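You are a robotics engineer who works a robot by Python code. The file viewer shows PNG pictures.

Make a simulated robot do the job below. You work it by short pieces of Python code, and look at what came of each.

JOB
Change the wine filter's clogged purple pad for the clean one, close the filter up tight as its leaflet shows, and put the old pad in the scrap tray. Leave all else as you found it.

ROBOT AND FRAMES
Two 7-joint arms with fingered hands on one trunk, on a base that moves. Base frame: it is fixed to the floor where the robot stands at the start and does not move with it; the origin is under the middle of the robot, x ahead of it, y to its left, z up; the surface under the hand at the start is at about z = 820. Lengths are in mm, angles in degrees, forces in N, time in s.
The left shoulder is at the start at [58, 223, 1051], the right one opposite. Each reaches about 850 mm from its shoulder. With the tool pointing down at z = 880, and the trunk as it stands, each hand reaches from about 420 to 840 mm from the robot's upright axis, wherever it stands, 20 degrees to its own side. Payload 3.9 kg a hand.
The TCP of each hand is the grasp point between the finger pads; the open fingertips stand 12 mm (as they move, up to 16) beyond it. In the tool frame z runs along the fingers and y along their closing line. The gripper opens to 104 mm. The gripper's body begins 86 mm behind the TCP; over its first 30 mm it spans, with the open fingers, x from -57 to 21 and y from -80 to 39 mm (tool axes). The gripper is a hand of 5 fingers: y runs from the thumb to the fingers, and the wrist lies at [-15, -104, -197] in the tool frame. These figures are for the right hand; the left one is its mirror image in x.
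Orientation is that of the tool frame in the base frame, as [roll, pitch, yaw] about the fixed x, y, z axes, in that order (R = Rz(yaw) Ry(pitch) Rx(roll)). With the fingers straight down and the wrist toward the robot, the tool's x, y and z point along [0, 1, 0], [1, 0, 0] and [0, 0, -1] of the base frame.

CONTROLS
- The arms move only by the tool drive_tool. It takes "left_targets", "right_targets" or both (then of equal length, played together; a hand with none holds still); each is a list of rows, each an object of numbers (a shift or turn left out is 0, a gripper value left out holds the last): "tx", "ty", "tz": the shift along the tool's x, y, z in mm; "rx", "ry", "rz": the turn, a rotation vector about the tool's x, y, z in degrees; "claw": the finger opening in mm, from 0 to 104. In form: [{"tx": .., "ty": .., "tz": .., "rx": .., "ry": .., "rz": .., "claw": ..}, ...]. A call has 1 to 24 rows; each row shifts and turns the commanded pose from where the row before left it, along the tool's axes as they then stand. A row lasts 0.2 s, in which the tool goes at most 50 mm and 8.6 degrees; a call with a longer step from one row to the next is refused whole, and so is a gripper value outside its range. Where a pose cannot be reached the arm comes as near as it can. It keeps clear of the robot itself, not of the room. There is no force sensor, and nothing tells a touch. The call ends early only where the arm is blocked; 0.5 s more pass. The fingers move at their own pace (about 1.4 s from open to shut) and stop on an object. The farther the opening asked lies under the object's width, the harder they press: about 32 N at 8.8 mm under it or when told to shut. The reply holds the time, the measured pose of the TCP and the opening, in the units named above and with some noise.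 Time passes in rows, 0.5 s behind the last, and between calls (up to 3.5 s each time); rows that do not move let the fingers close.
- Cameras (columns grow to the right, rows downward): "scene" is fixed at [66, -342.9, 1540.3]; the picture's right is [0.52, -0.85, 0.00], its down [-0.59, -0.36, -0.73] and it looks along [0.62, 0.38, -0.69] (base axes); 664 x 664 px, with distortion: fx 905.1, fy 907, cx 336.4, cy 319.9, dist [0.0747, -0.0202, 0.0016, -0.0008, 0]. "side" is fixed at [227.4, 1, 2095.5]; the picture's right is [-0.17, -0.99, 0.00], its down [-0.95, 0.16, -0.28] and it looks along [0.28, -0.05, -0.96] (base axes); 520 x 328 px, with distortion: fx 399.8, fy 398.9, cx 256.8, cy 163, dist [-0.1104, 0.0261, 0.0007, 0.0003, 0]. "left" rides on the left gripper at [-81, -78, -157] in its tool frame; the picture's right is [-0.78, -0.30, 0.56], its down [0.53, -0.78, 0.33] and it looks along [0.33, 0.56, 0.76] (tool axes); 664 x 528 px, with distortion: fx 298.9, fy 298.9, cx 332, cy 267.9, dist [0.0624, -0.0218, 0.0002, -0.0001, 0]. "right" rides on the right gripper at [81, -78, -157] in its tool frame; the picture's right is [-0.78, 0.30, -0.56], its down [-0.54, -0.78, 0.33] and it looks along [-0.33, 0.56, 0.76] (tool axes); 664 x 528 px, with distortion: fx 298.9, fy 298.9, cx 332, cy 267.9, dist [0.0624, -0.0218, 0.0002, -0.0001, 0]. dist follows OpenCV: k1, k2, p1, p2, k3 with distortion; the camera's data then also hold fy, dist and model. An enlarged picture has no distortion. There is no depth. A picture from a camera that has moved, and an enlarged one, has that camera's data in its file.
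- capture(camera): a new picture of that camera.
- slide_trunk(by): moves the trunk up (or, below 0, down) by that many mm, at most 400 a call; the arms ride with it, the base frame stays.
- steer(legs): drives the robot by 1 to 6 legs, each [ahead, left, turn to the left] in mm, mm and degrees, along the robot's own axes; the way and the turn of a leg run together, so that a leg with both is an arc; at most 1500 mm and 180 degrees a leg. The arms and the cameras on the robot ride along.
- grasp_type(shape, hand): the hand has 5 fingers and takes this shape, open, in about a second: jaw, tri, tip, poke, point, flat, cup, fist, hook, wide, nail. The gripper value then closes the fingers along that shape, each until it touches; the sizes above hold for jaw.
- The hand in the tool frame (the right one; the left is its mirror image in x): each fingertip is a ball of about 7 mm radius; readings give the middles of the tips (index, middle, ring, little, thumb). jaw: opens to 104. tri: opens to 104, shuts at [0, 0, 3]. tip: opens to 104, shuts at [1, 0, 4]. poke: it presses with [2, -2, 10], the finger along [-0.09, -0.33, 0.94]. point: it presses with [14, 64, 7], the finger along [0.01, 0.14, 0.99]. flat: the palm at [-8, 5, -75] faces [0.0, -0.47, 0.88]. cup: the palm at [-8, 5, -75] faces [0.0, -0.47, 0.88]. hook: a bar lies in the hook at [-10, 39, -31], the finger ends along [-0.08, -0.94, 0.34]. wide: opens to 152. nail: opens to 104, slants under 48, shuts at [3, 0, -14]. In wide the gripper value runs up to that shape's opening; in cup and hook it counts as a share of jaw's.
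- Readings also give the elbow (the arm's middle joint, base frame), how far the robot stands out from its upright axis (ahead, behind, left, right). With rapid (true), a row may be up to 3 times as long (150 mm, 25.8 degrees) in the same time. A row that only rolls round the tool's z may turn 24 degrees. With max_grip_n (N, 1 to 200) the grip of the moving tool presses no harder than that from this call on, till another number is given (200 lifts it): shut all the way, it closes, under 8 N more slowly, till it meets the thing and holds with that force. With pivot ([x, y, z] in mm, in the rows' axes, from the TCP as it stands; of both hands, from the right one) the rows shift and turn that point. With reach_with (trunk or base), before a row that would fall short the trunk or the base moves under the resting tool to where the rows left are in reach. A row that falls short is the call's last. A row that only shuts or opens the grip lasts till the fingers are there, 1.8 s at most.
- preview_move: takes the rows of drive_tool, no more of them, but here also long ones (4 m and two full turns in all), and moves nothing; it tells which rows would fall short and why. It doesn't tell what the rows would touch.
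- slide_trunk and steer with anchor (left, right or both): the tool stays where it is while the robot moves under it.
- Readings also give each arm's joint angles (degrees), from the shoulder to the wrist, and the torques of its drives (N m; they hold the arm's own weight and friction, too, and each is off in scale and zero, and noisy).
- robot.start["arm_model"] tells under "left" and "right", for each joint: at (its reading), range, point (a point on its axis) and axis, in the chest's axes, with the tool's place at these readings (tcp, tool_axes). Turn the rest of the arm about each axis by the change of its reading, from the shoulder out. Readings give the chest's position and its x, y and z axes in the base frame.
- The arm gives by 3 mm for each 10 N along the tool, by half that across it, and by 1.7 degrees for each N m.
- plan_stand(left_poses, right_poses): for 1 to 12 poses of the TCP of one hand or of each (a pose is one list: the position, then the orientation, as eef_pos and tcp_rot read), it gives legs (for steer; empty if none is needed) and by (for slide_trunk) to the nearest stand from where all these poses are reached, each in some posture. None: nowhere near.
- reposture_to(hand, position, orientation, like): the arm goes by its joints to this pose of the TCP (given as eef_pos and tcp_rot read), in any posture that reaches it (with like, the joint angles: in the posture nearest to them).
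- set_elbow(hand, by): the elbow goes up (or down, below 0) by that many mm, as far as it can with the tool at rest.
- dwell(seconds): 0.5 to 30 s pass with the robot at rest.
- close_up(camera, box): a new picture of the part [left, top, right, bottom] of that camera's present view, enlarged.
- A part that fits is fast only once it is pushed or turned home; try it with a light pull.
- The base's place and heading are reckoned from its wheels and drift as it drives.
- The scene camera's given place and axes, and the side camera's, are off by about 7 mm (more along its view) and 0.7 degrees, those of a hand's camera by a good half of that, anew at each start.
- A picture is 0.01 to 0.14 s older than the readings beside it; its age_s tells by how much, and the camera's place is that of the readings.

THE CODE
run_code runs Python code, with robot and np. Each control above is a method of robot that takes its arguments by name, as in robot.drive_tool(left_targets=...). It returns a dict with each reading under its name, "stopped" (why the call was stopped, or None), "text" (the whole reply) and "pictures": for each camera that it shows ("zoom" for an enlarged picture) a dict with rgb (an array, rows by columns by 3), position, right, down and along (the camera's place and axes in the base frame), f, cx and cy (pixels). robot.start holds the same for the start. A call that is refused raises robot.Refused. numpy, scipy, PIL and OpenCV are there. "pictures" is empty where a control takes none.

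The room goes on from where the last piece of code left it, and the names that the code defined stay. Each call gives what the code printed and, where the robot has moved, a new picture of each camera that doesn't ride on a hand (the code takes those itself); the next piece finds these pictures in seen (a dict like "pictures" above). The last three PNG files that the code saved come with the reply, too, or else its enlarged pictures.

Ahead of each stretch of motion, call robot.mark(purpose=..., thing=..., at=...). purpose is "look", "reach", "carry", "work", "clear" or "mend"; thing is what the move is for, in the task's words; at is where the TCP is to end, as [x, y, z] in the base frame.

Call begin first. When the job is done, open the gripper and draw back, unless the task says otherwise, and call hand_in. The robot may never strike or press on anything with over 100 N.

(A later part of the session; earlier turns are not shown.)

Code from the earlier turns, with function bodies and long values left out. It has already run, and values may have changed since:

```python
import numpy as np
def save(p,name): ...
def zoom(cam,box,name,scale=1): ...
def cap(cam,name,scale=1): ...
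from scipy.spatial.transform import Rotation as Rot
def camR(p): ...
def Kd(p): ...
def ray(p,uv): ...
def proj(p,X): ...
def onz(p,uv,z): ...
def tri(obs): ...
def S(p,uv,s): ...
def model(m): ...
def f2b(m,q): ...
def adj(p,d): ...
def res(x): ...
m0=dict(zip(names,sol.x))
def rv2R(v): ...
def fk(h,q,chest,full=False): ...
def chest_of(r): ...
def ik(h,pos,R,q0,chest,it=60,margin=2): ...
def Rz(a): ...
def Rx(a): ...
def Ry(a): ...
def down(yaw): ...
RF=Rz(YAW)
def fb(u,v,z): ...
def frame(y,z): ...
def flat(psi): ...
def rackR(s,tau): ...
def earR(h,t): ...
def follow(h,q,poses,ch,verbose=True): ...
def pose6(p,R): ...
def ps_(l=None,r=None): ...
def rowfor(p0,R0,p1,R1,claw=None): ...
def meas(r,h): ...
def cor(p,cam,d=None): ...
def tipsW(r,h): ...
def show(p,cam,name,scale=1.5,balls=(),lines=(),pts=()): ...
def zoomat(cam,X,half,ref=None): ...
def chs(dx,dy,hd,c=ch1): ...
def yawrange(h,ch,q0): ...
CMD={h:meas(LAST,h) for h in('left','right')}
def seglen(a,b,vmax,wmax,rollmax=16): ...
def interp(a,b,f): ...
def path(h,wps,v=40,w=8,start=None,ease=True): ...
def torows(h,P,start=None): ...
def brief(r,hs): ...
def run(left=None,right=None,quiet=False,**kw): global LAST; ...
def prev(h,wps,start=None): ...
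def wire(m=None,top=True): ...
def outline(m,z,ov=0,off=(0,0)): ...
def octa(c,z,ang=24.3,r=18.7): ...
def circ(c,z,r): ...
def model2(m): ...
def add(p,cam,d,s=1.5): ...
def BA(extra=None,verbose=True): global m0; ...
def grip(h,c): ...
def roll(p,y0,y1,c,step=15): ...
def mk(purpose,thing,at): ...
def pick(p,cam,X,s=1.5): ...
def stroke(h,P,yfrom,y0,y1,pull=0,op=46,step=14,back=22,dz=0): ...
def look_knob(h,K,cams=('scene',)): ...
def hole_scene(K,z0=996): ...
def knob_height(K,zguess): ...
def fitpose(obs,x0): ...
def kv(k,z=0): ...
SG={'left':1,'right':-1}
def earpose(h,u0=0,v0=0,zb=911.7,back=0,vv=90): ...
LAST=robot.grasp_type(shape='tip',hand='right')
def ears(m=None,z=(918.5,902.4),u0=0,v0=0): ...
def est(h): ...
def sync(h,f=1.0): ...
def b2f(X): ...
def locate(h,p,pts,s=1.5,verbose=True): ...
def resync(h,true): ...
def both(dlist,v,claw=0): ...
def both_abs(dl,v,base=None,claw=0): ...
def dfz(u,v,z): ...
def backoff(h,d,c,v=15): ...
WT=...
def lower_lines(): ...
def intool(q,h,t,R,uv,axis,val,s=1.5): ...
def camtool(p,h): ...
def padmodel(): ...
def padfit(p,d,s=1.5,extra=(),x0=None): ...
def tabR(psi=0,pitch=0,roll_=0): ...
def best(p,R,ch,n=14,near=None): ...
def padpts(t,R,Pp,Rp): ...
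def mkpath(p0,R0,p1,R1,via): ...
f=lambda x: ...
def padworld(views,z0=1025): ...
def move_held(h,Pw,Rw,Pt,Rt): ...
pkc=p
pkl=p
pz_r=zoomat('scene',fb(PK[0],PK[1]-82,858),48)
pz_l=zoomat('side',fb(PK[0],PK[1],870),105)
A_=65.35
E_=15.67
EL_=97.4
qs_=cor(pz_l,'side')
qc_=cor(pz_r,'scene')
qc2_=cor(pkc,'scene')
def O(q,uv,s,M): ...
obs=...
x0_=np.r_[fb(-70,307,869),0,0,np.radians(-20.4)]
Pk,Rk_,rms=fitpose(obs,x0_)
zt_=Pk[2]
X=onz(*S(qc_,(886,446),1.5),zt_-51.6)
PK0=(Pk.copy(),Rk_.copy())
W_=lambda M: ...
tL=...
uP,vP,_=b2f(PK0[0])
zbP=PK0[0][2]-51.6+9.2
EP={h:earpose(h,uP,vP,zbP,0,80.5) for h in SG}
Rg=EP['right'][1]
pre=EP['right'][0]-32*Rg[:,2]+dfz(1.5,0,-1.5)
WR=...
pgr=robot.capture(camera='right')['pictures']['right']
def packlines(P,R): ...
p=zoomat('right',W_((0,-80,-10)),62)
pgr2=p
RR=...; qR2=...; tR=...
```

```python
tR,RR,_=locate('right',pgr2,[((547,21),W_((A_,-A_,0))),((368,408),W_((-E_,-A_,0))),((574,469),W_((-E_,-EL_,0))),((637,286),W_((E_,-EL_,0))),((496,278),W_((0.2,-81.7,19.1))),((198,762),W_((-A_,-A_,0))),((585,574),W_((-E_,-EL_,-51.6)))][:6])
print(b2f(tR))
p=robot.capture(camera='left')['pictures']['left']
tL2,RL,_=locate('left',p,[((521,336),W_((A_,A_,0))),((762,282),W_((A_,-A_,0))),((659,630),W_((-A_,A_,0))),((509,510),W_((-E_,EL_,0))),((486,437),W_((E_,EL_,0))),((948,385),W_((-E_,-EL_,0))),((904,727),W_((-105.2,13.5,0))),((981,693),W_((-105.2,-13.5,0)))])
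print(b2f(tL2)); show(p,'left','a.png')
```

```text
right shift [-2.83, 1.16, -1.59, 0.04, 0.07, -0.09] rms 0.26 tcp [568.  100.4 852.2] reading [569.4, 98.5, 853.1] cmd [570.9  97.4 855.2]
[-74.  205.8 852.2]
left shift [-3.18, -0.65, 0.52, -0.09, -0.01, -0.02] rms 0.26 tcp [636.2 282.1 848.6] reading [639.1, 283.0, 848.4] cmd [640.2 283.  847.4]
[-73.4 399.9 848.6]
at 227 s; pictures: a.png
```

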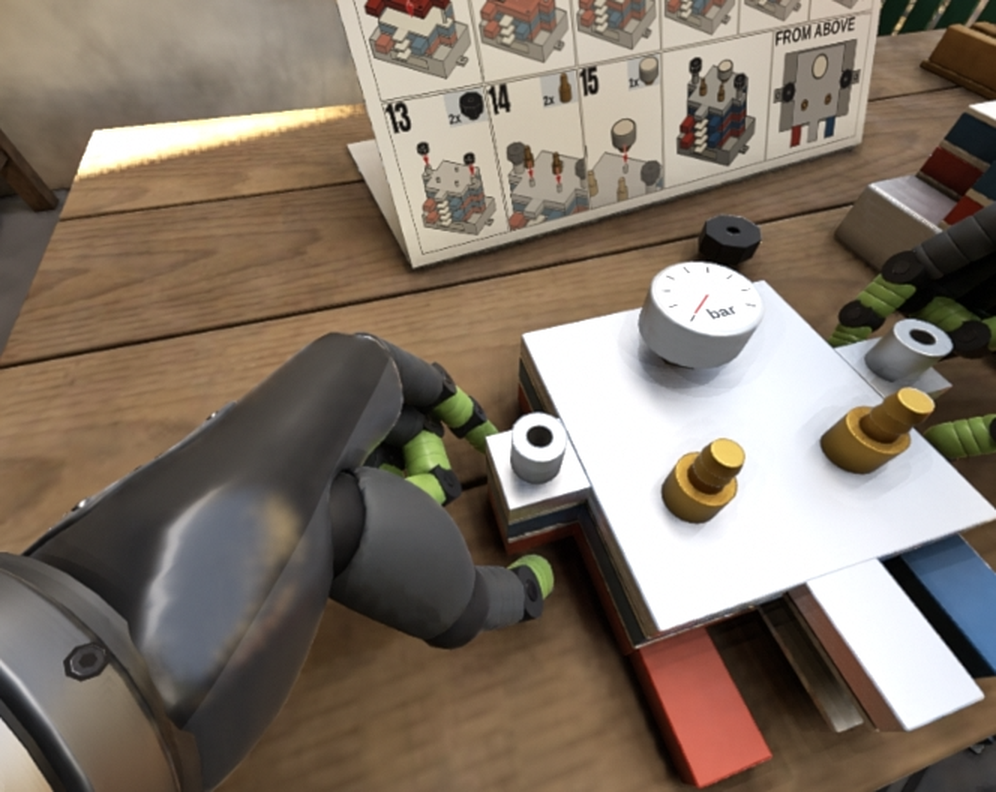

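```python
resync('right',(tR*2+np.array([567.3,99.6,854.3]))/3); resync('left',tL2)
mk('reach','upper plate pack, both ears',EP['right'][0])
run(left=path('left',[(EP['left'][0],EP['left'][1],44,6)]),right=path('right',[(EP['right'][0],EP['right'][1],44,7.5)]))
pin={}
for h,nm in(('left','a.png'),('right','b.png')):
    pin[h]=zoomat(h,W_((0,SG[h]*80,-20)),62); show(pin[h],h,nm,lines=packlines(*PK0))
p=zoomat('side',PK0[0],130); show(p,'side','c.png',scale=2,lines=packlines(*PK0),balls=list(tipsW(LAST,'right')[[0,4]])+list(tipsW(LAST,'left')[[0,4]]))
for h in SG: print(h,[b2f(x).round(1) for x in tipsW(LAST,h)[[0,4]]])
```

```text
left t 228.2 pos [637.1 269.3 833.1] err [ 3.7 -0.5  2.3] rot err [-0.   0.2 -0. ] grip 43.7 q [ 62.  54. -82.  64. 136. -45. -30.]
right t 228.2 pos [577.4 112.1 832.7] err [ 1.4 -3.5  1.9] rot err [-0.1  0.1 -0.2] grip 43.1 q [  85.   -1. -123.   92. -156.   62.  -19.]
left [array([-39.1, 385.8, 829.6]), array([-97.3, 386.4, 831.6])]
right [array([-40.5, 222.1, 828.8]), array([-98.9, 221.6, 829.9])]
at 228 s; pictures: scene, side, a.png, b.png, c.png
```

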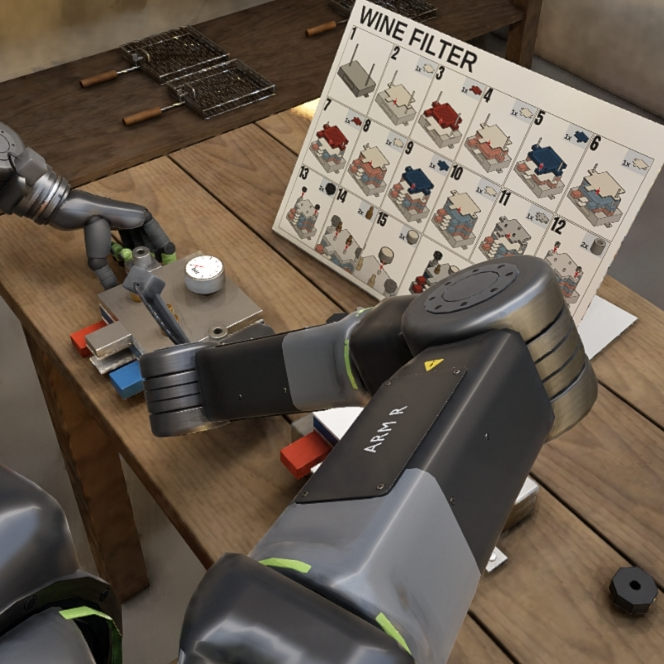

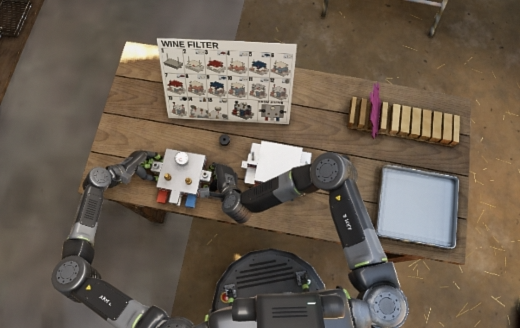

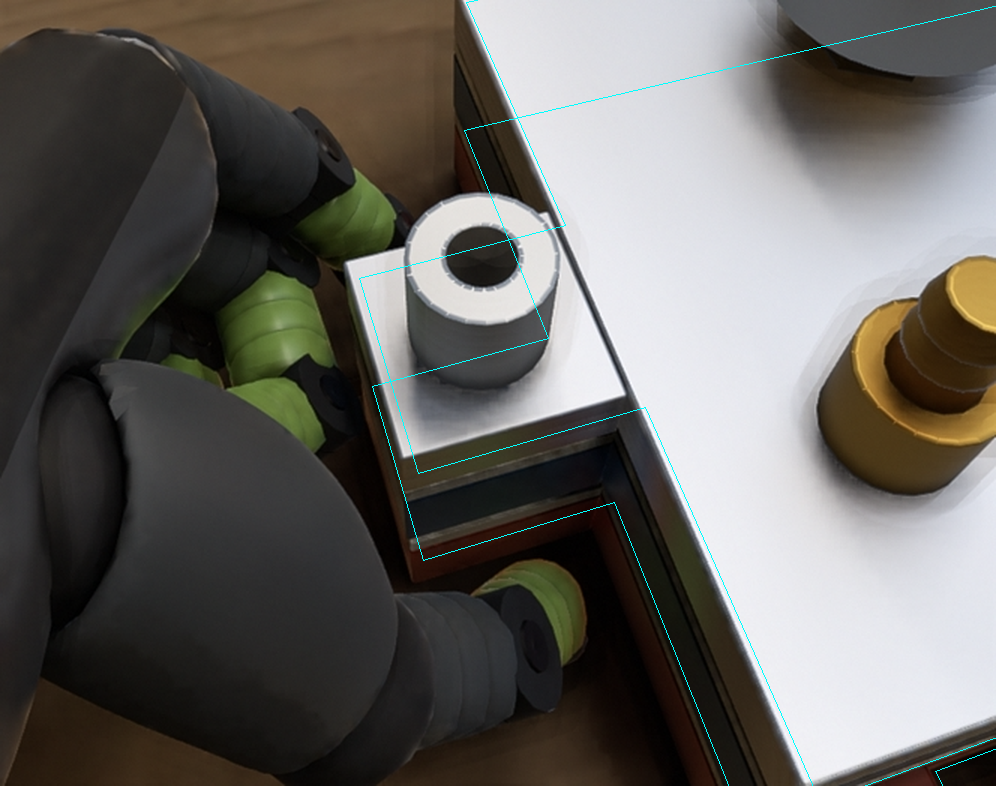

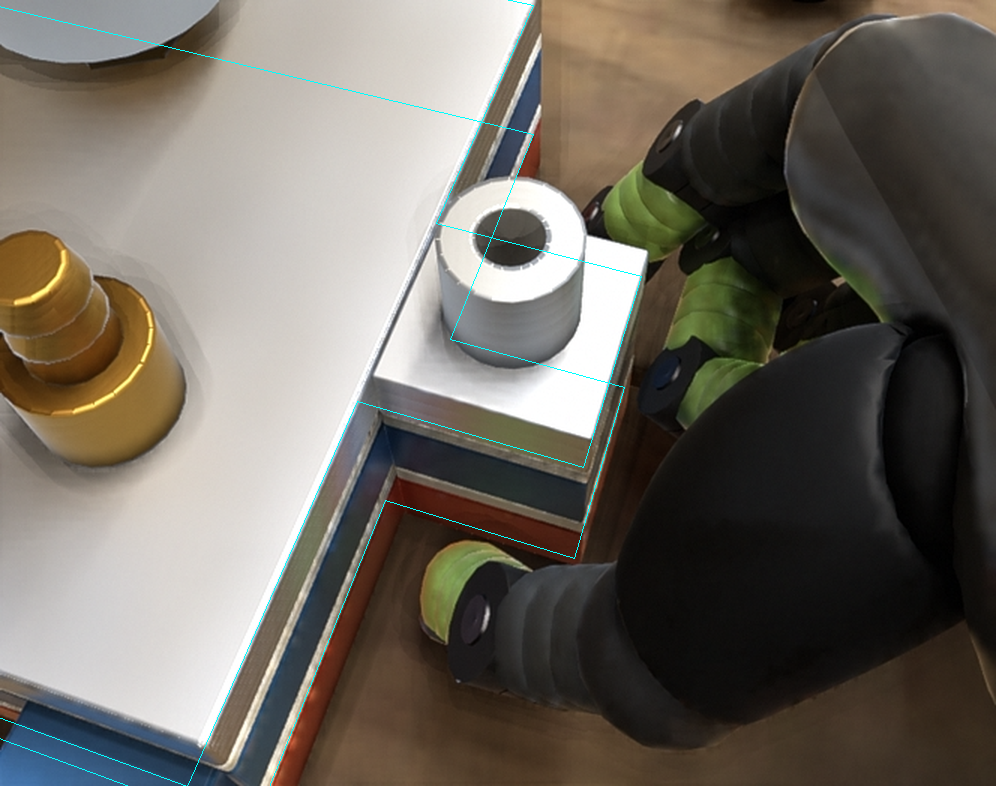

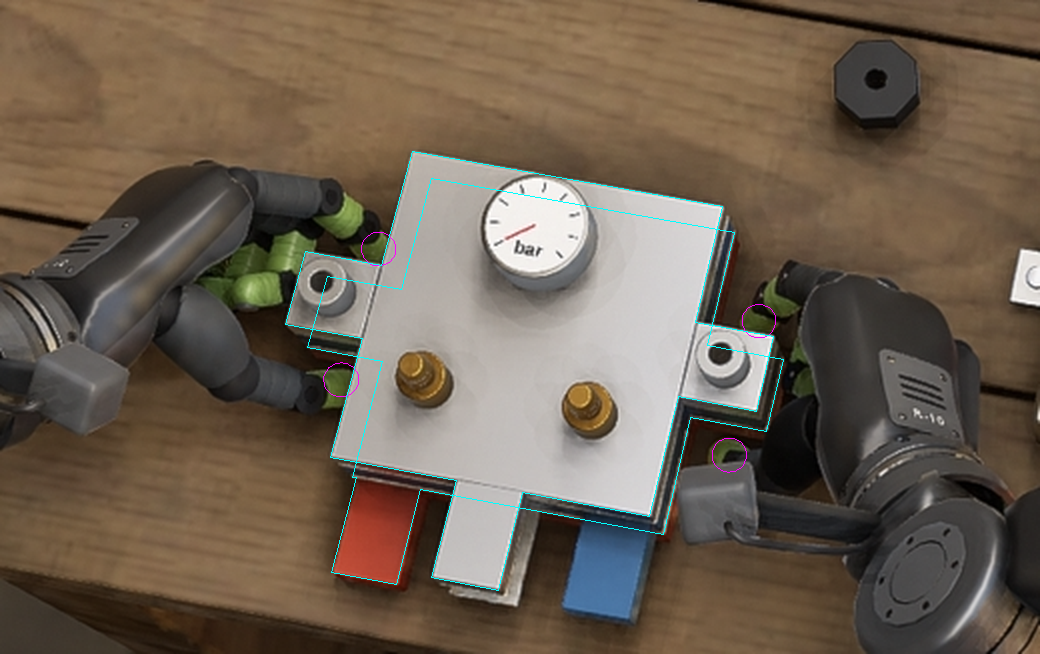

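```python
tL,RL,_=locate('left',pin['left'],[((344,263),W_((E_,EL_,0))),((403,459),W_((-E_,EL_,0))),((629,394),W_((-E_,A_,0))),((811,782),W_((-A_,A_,0))),((483,258),W_((-0.2,81.4,19.4))),((413,584),W_((-E_,EL_,-51.6)))])
tR,RR,_=locate('right',pin['right'],[((648,251),W_((E_,-EL_,0))),((590,439),W_((-E_,-EL_,0))),((372,376),W_((-E_,-A_,0))),((213,757),W_((-A_,-A_,0))),((513,239),W_((0.2,-81.7,19.1)))])
for h,t_ in(('left',tL),('right',tR)): print(h,b2f(t_),b2f(EP[h][0]))
```

```text
left shift [-2.17, -0.81, -1.9, -0.01, -0.05, -0.15] rms 0.41 tcp [634.2 269.6 831.1] reading [637.1, 269.3, 833.1] cmd [633.4 269.8 830.8]
right shift [-3.34, 1.7, -0.24, 0.06, 0.07, -0.16] rms 0.47 tcp [575.9 114.  832.4] reading [577.4, 112.1, 832.7] cmd [576.  115.6 830.8]
left [-70.9 387.4 831.1] [-71.8 387.3 830.8]
right [-71.4 221.3 832.4] [-71.8 222.8 830.8]
at 228 s; pictures: none, as the robot has not moved
```

```python
cL,RL_=CMD['left']; cR,RR_=CMD['right']
cR2=cR+dfz(0,1.3,-1.5); cL2=cL+dfz(-0.3,0,-0.2)
mk('reach','upper plate pack, both ears',cR2)
run(left=[(cL2,RL_,40),(cL2,RL_,0),(cL2,RL_,0)],right=[(cR2,RR_,40),(cR2,RR_,0),(cR2,RR_,0)],max_grip_n=12)
pin2={}
for h,nm in(('left','a.png'),('right','b.png')):
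    pin2[h]=zoomat(h,W_((0,SG[h]*80,-20)),62); show(pin2[h],h,nm)
p=zoomat('side',PK0[0],130); show(p,'side','c.png',scale=2,lines=packlines(*PK0),balls=list(tipsW(LAST,'right')[[0,4]])+list(tipsW(LAST,'left')[[0,4]]))
for h in SG: print(h,[b2f(x).round(1) for x in tipsW(LAST,h)[[0,4]]])
```

```text
left t 229.3 pos [636.2 271.1 831.3] err [3.1 1.2 0.7] rot err [-0.   0.2 -0. ] grip 32.3 q [ 62.  54. -82.  63. 136. -45. -30.]
right t 229.3 pos [577.8 113.3 832. ] err [ 1.3 -3.5  2.7] rot err [ 0.1  0.2 -0.3] grip 30.1 q [  85.   -1. -123.   91. -156.   62.  -19.]
left [array([-49.9, 387.4, 829.6]), array([-91.8, 387.6, 831.1])]
right [array([-50.3, 224.4, 829.2]), array([-92.5, 224.6, 830.9])]
at 229 s; pictures: scene, side, a.png, b.png, c.png
```

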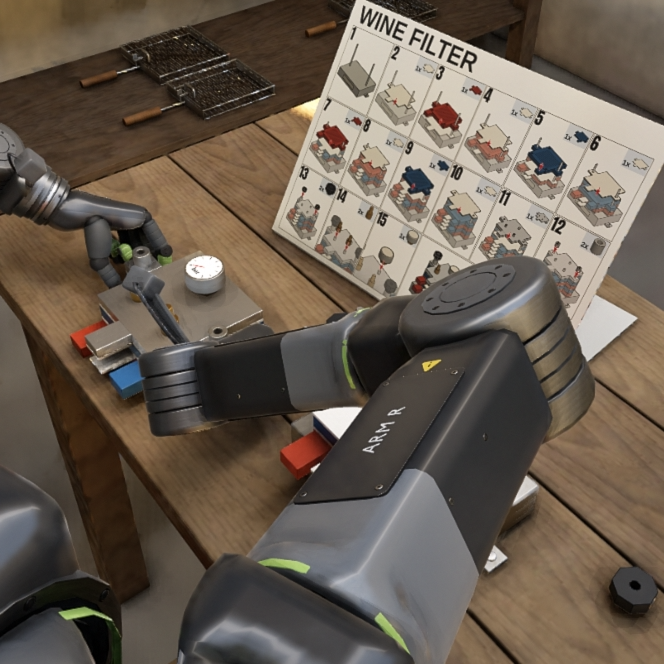

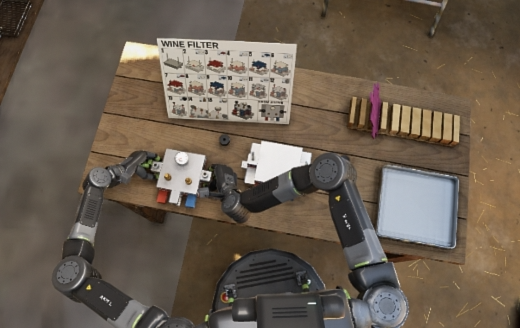

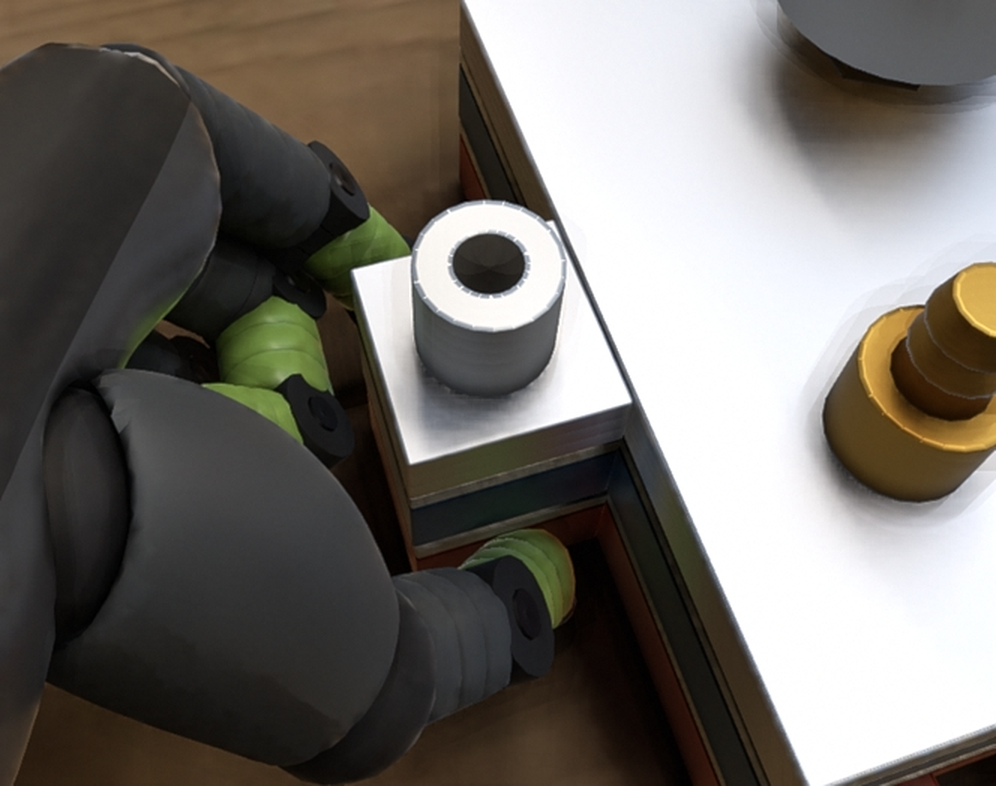

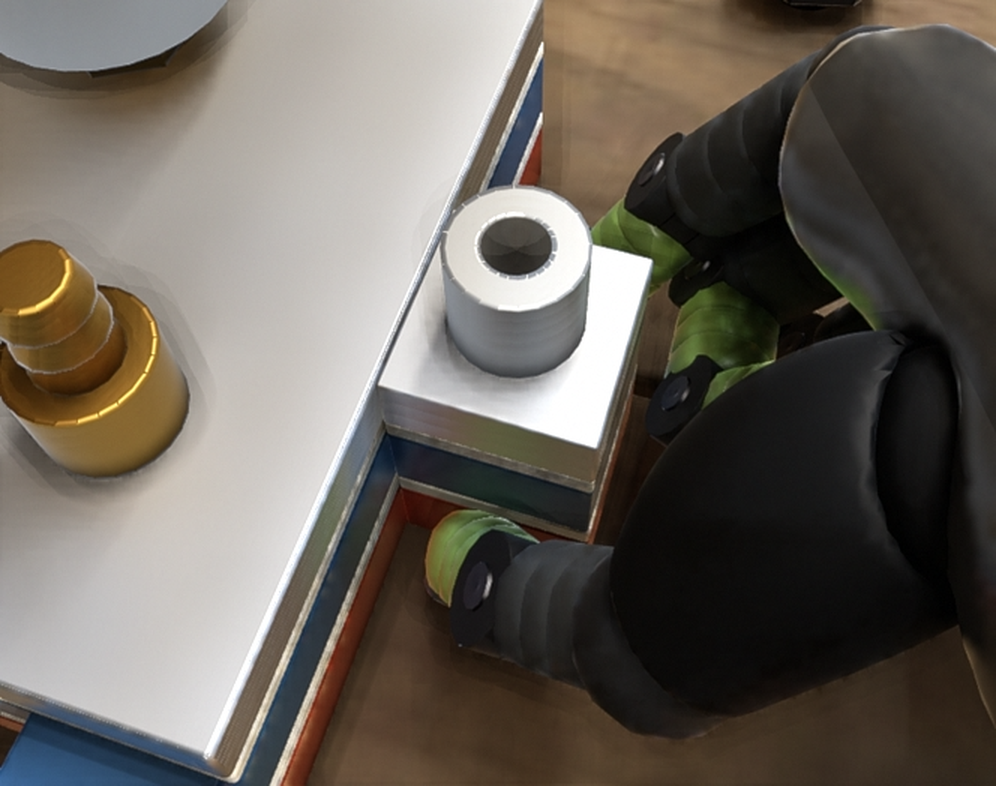

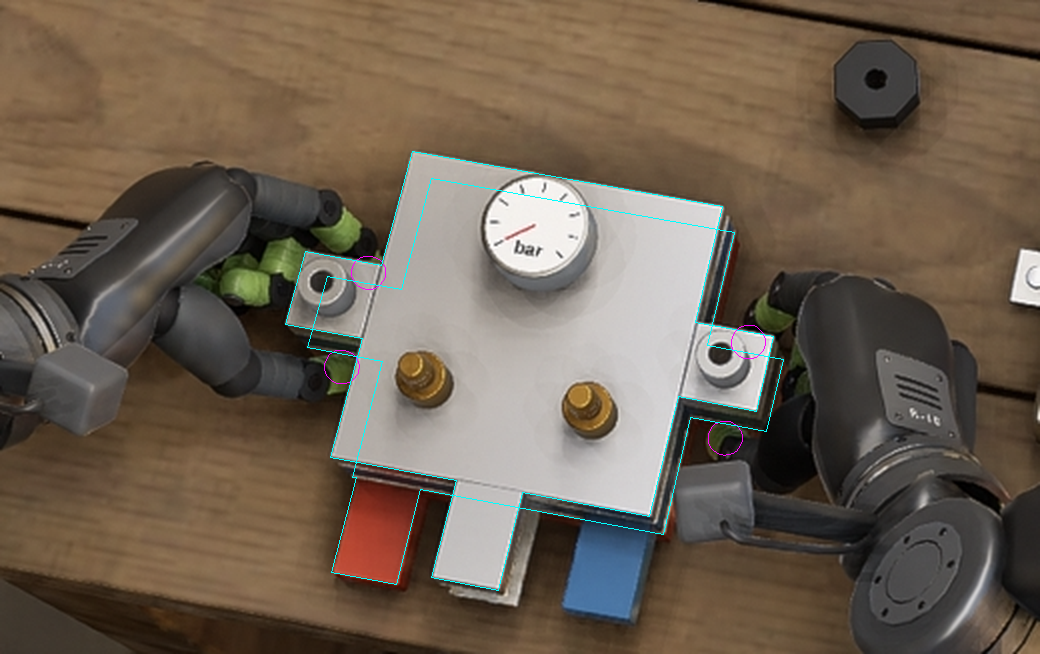

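```python
r=robot.capture(camera='left'); print([k for k in r]); print(r['text'][:1500])
print(LAST['text'])
```

```text
['stopped', 'text', 'taken', 'pictures']
taken
t: 229.3
left_eef_pos: [636.2, 271.1, 831.3]
left_tcp_rot: [-179.8, 36.1, 69.7]
left_grip_width: 32.3
left_shape: tip
left_fingertips: [[-0.7, 19.7, 2.6], [8.3, -2.9, -52.6], [24.4, -7.2, -61.3], [37.6, -6.6, -68.5], [-1.4, -22.2, 1.3]]
left_joint angles: [62.3, 54.1, -82.0, 63.1, 135.8, -45.3, -30.2]
left_joint torques: [13.28, 4.44, 6.28, 0.86, 0.16, 0.31, -0.03]
left_elbow: [302.2, 453.1, 1099.6]
right_eef_pos: [577.8, 113.3, 832.0]
right_tcp_rot: [-179.7, -36.0, 69.1]
right_grip_width: 30.1
right_shape: tip
right_fingertips: [[1.0, 19.0, 4.1], [-8.5, -3.2, -53.7], [-25.6, -7.1, -61.3], [-36.7, -6.8, -68.1], [1.9, -23.2, 2.9]]
right_joint angles: [85.0, -1.1, -123.1, 91.1, -156.3, 61.9, -19.0]
right_joint torques: [13.72, -1.66, 4.75, 0.08, -0.62, 0.22, -0.15]
right_elbow: [444.1, -223.3, 1152.7]
left joints allow a turn about the tool's z of: [40.0, -140.0]
right joints allow a turn about the tool's z of: [270.0, -10.0]
trunk travel left (down, up): [-311.0, 80.0]
robot x, y, heading: [97.9, -24.5, -0.0]
stands out: [598.0, 360.0, 545.0, 285.0]
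chest position: [80.2, -23.0, 1197.3]
chest axes: [[0.9997, -0.0003, -0.0256], [0.0002, 1.0, -0.0018], [0.0256, 0.0018, 0.9997]]
at 229 s; pictures: none, as the robot has not moved
```

```python
G2={h:(CMD[h][0].copy(),CMD[h][1].copy()) for h in SG}
mk('carry','upper plate pack',G2['right'][0]+dfz(71.8,-305.1,83.2))
def both_rows(ds,base): return {h:[(base[h][0]+np.array(d,float),base[h][1],0) for d in ds] for h in SG}
run(**both_rows([dfz(0,0,z) for z in(0,1,3,6,10,14,17,18)],G2))
pin3={}
for h,nm in(('left','a.png'),('right','b.png')):
    pin3[h]=zoomat(h,W_((0,SG[h]*80,-20+16)),62); show(pin3[h],h,nm)
p=zoomat('side',PK0[0],130); show(p,'side','c.png',scale=2,lines=packlines(PK0[0]+[0,0,16],PK0[1]))
for h in SG: print(h,LAST[h+'_fingertips'])
```

```text
left t 231.5 pos [636.2 271.1 847.1] err [ 3.1  1.2 -1.5] rot err [-0.   0.2 -0. ] grip 24.0 q [ 64.  56. -82.  66. 134. -45. -27.]
right t 231.5 pos [578.6 114.2 846.3] err [ 2.1 -2.6 -1. ] rot err [-0.   0.2 -0.4] grip 26.8 q [  87.   -0. -122.   93. -155.   63.  -20.]
left [[-0.1, 17.7, 4.2], [8.6, -2.4, -58.2], [24.8, -3.9, -65.3], [36.6, -5.8, -71.1], [-0.1, -18.4, 2.4]]
right [[0.9, 16.7, 2.7], [-7.7, -2.0, -58.9], [-24.7, -3.3, -65.9], [-37.1, -6.1, -70.1], [0.2, -19.0, 2.4]]
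at 231 s; pictures: scene, side, a.png, b.png, c.png
```

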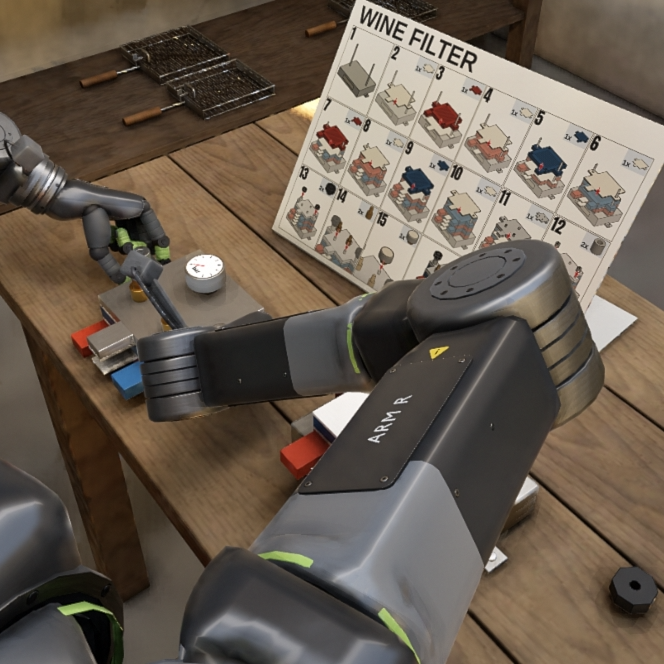

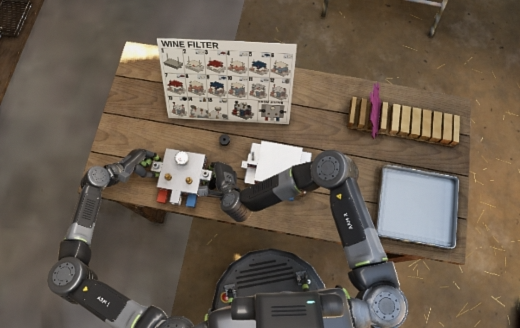

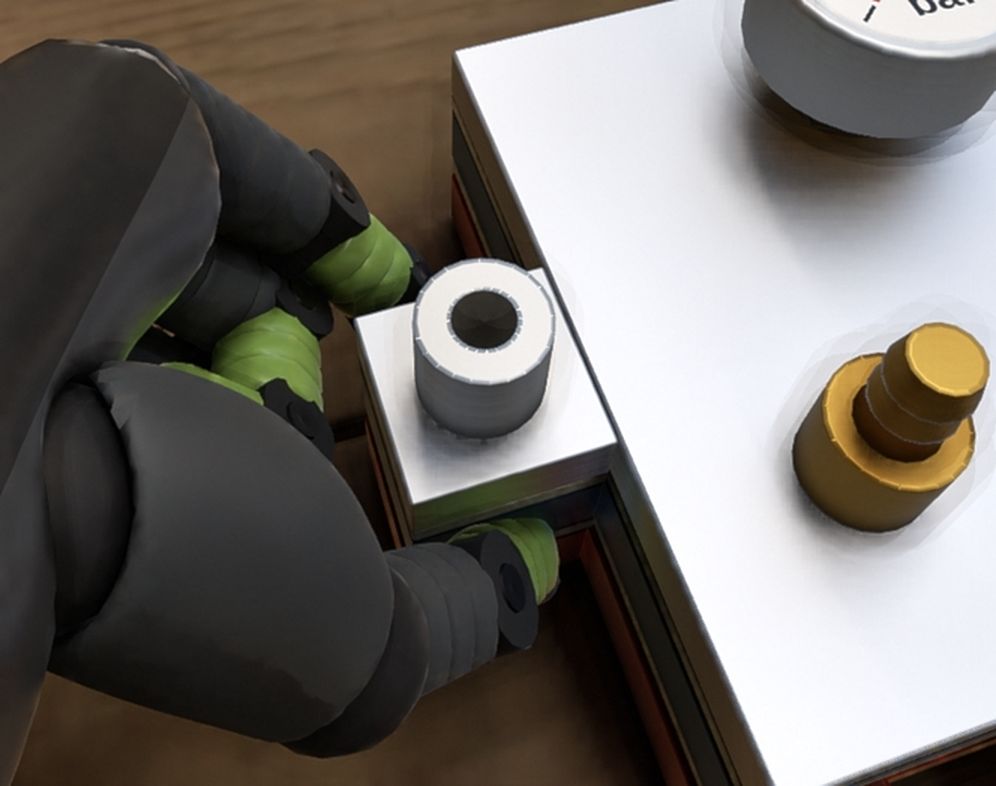

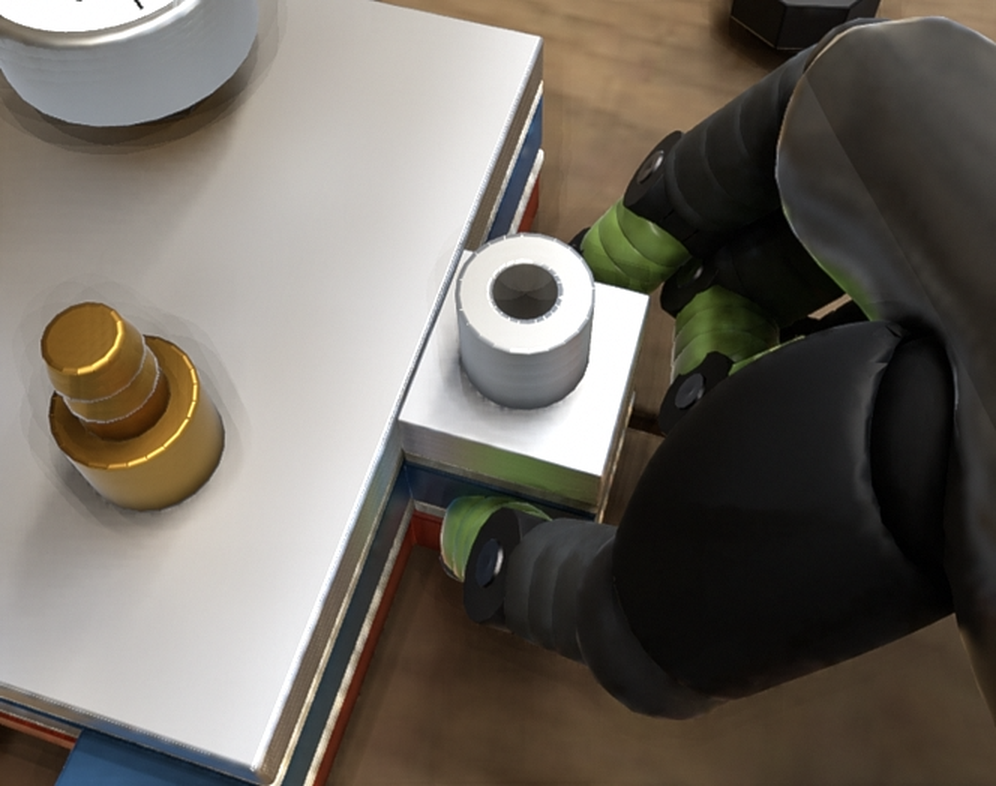

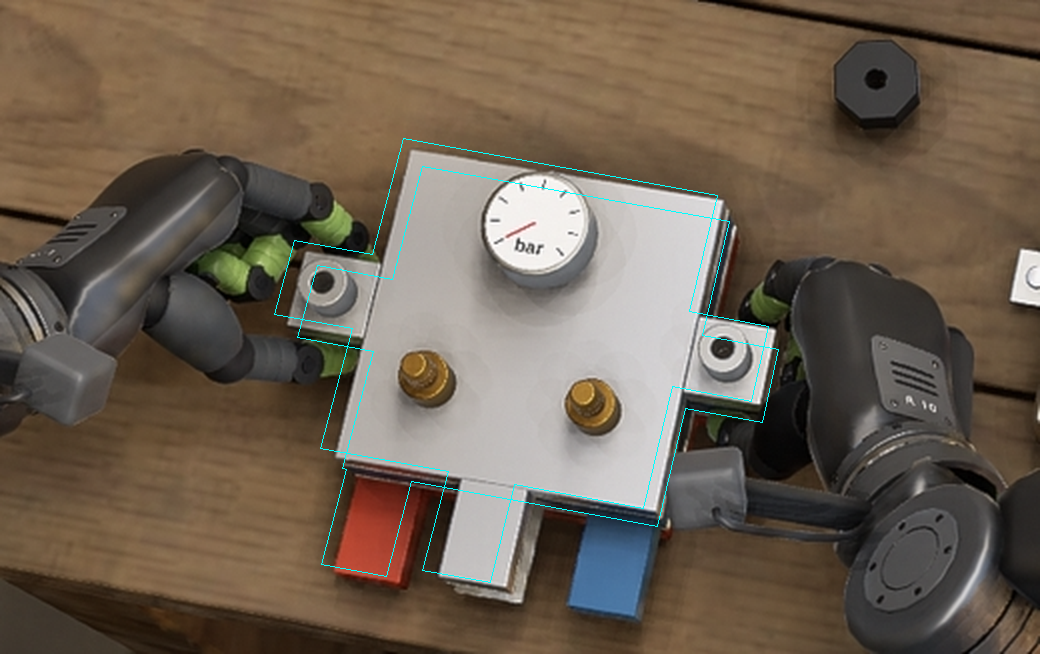

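```python
pA=zoomat('side',PK0[0],105); show(pA,'side','a.png',scale=3)
pB=zoomat('scene',W_((-60,30,-20)),75); show(pB,'scene','b.png')
pC=robot.capture(camera='right')['pictures']['right']; show(pC,'right','c.png',scale=2)
pD=robot.capture(camera='left')['pictures']['left']
print(LAST['text'])
```

```text
t: 231.5
left_eef_pos: [636.2, 271.1, 847.1]
left_tcp_rot: [-179.8, 36.1, 69.7]
left_grip_width: 24.0
left_shape: tip
left_fingertips: [[-0.1, 17.7, 4.2], [8.6, -2.4, -58.2], [24.8, -3.9, -65.3], [36.6, -5.8, -71.1], [-0.1, -18.4, 2.4]]
left_joint angles: [63.9, 55.8, -82.2, 66.3, 134.2, -45.1, -27.4]
left_joint torques: [15.83, 4.52, 9.62, 1.47, 1.16, 0.28, 0.14]
left_elbow: [302.4, 457.9, 1104.4]
right_eef_pos: [578.6, 114.2, 846.3]
right_tcp_rot: [-179.8, -35.9, 69.1]
right_grip_width: 26.8
right_shape: tip
right_fingertips: [[0.9, 16.7, 2.7], [-7.7, -2.0, -58.9], [-24.7, -3.3, -65.9], [-37.1, -6.1, -70.1], [0.2, -19.0, 2.4]]
right_joint angles: [87.0, -0.5, -122.1, 93.1, -154.6, 62.8, -19.9]
right_joint torques: [17.44, -1.64, 7.47, 0.05, -1.46, 0.33, 0.06]
right_elbow: [445.5, -228.0, 1161.2]
left joints allow a turn about the tool's z of: [40.0, -140.0]
right joints allow a turn about the tool's z of: [270.0, -10.0]
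trunk travel left (down, up): [-311.0, 80.0]
robot x, y, heading: [97.9, -24.5, -0.0]
stands out: [597.0, 360.0, 552.0, 284.0]
chest position: [82.1, -21.0, 1197.4]
chest axes: [[0.9996, -0.0003, -0.0273], [0.0002, 1.0, -0.0026], [0.0273, 0.0026, 0.9996]]
at 231 s; pictures: a.png, b.png, c.png
```

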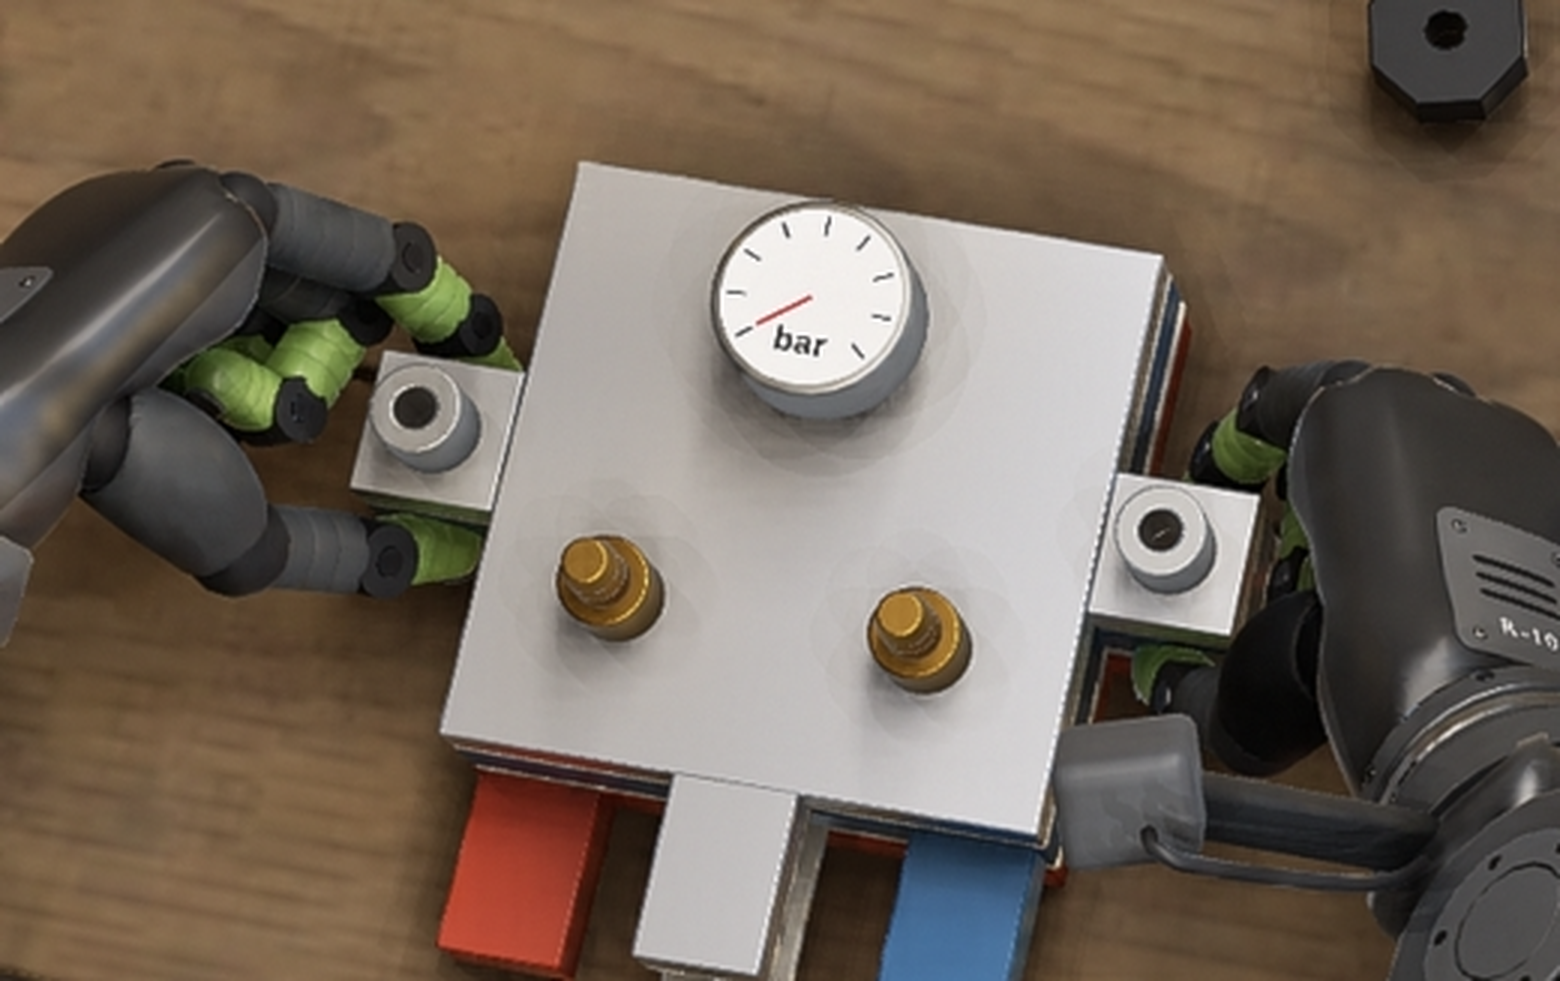

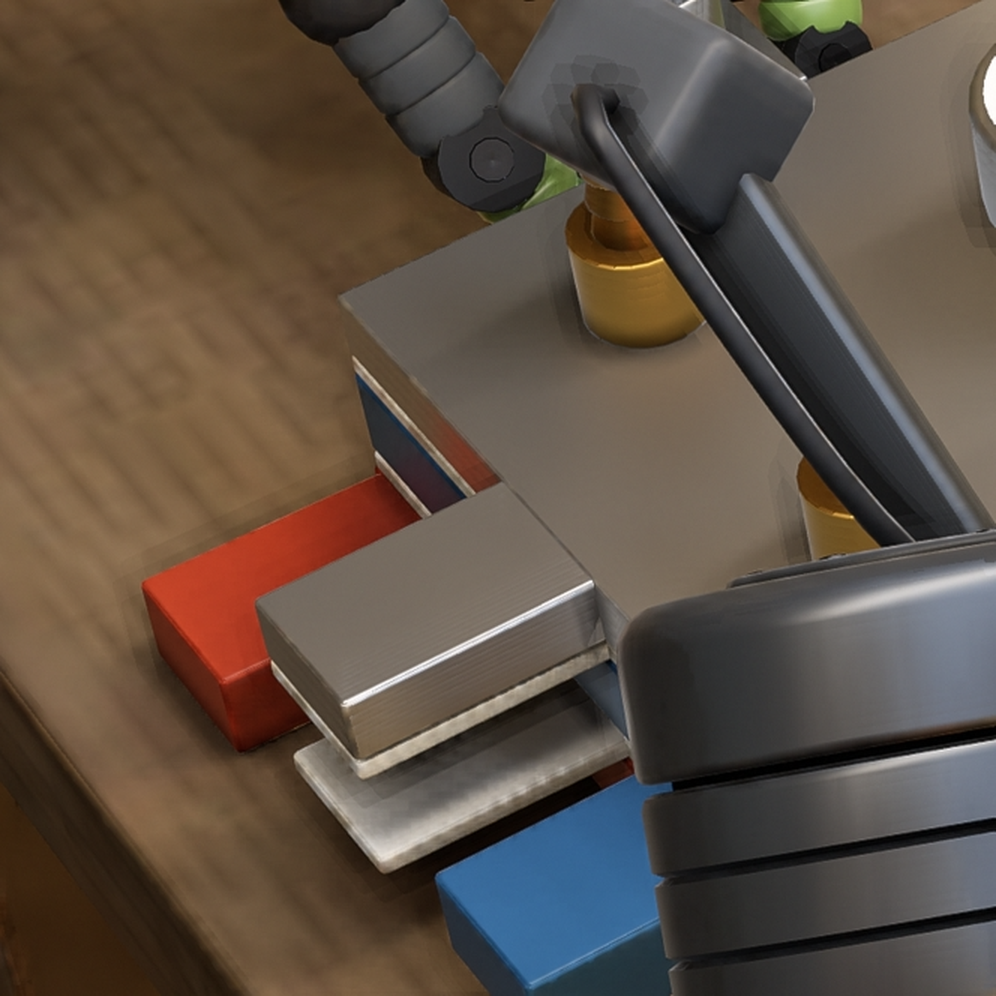

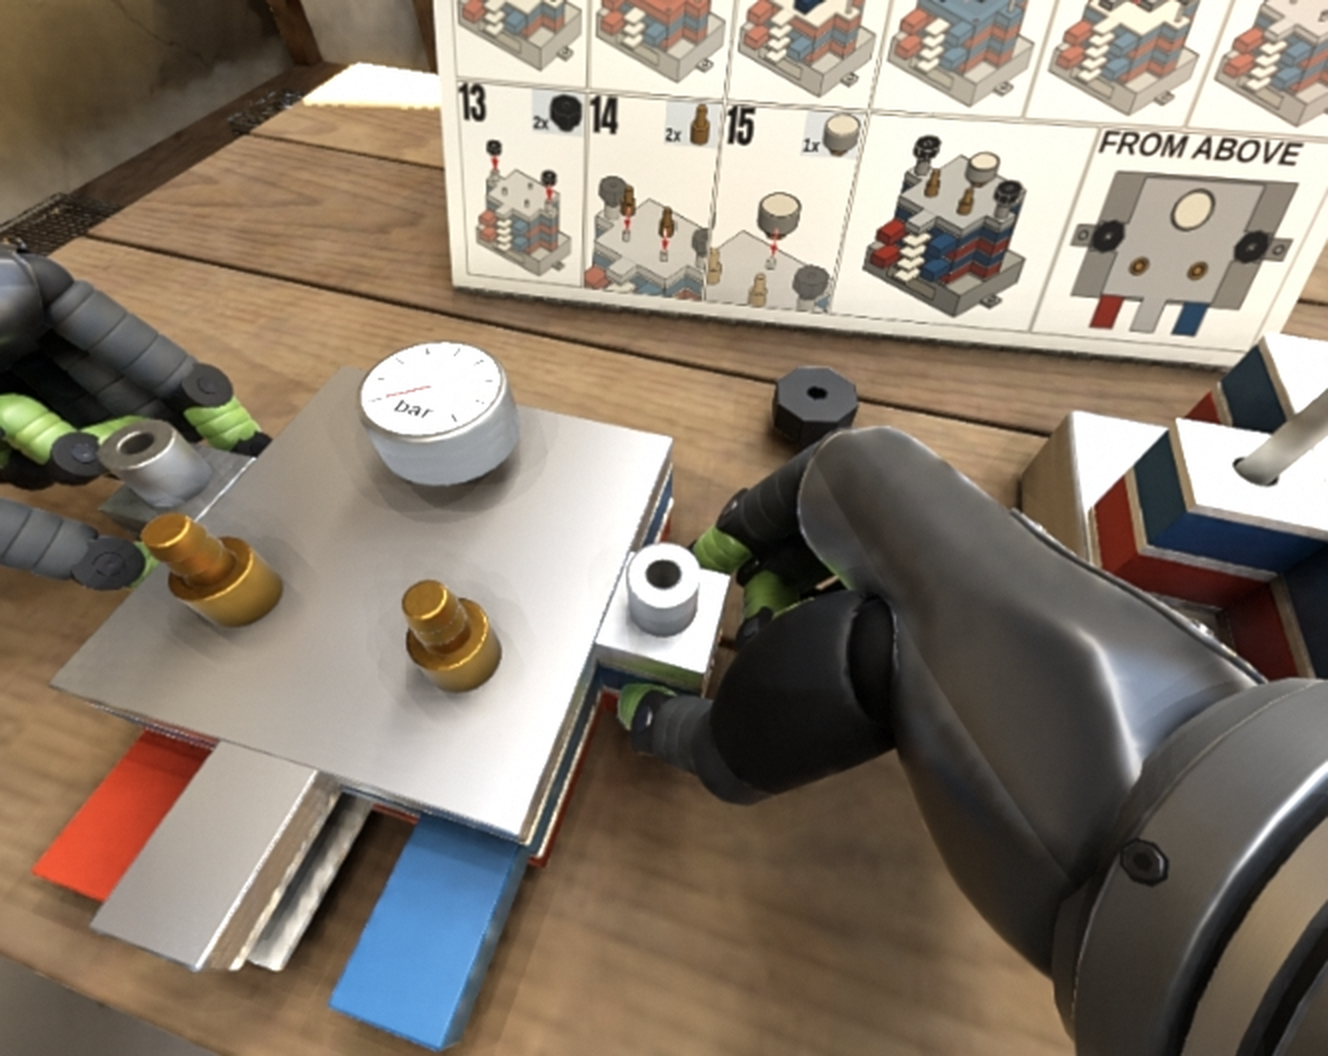

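```python
qa=cor(pA,'side'); qb=cor(pB,'scene')
obs=[O(qa,(579,162),3,(A_,A_,0)),O(qa,(1163,254),3,(A_,-A_,0)),O(qa,(1036,836),3,(-A_,-A_,0)),O(qa,(440,734),3,(-A_,A_,0)),
 O(qa,(384,351),3,(E_,EL_,0)),O(qa,(349,489),3,(-E_,EL_,0)),O(qa,(1260,494),3,(E_,-EL_,0)),O(qa,(1231,635),3,(-E_,-EL_,0)),
 O(qb,(339,297),1.5,(-A_,A_,0)),O(qb,(256,601),1.5,(-105.2,13.5,0)),O(qb,(345,706),1.5,(-105.2,-13.5,0)),O(qb,(594,583),1.5,(-A_,-13.5,0))]
Pk1,Rk1,rms=fitpose(obs,np.r_[PK0[0],0,0,np.radians(-20.4)]); print('top',b2f(Pk1)-b2f(PK0[0]),Rot.from_matrix(PK0[1].T@Rk1).as_rotvec(degrees=True),rms)
# red tab corners now and before
for nm,oo in (('red tab L now',[S(qa,(438,946),3),S(qb,(143,583),1.5)]),('red tab R now',[S(qa,(559,965),3),S(qb,(221,683),1.5)])):
    X,er=tri(oo); print(nm,(PK0[1].T@(X-PK0[0])).round(2),er)
print('before',(PK0[1].T@(onz(*S(qs_,(436,964),3),PK0[0][2]-35.5)-PK0[0])).round(2), 'now', (PK0[1].T@(onz(*S(qa,(438,946),3),PK0[0][2]-35.5)-PK0[0])).round(2))
show(pgs_left,'left','a.png'); show(pgs_right,'right','b.png')
pE=zoomat('left',W_((-15,85,-28)),30); show(pE,'left','c.png')
```

```text
top [ 0.4 -1.1  2.5] [-0.2 -1.4  0.9] 0.619345821357568
red tab L now [-105.2   62.6  -35.5] [0.5, 0.5]
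red tab R now [-104.8   35.7  -35.6] [0.9, 0.9]
before [-105.5   62.8  -35.7] now [-104.7   62.6  -35.7]
at 231 s; pictures: a.png, b.png, c.png
```

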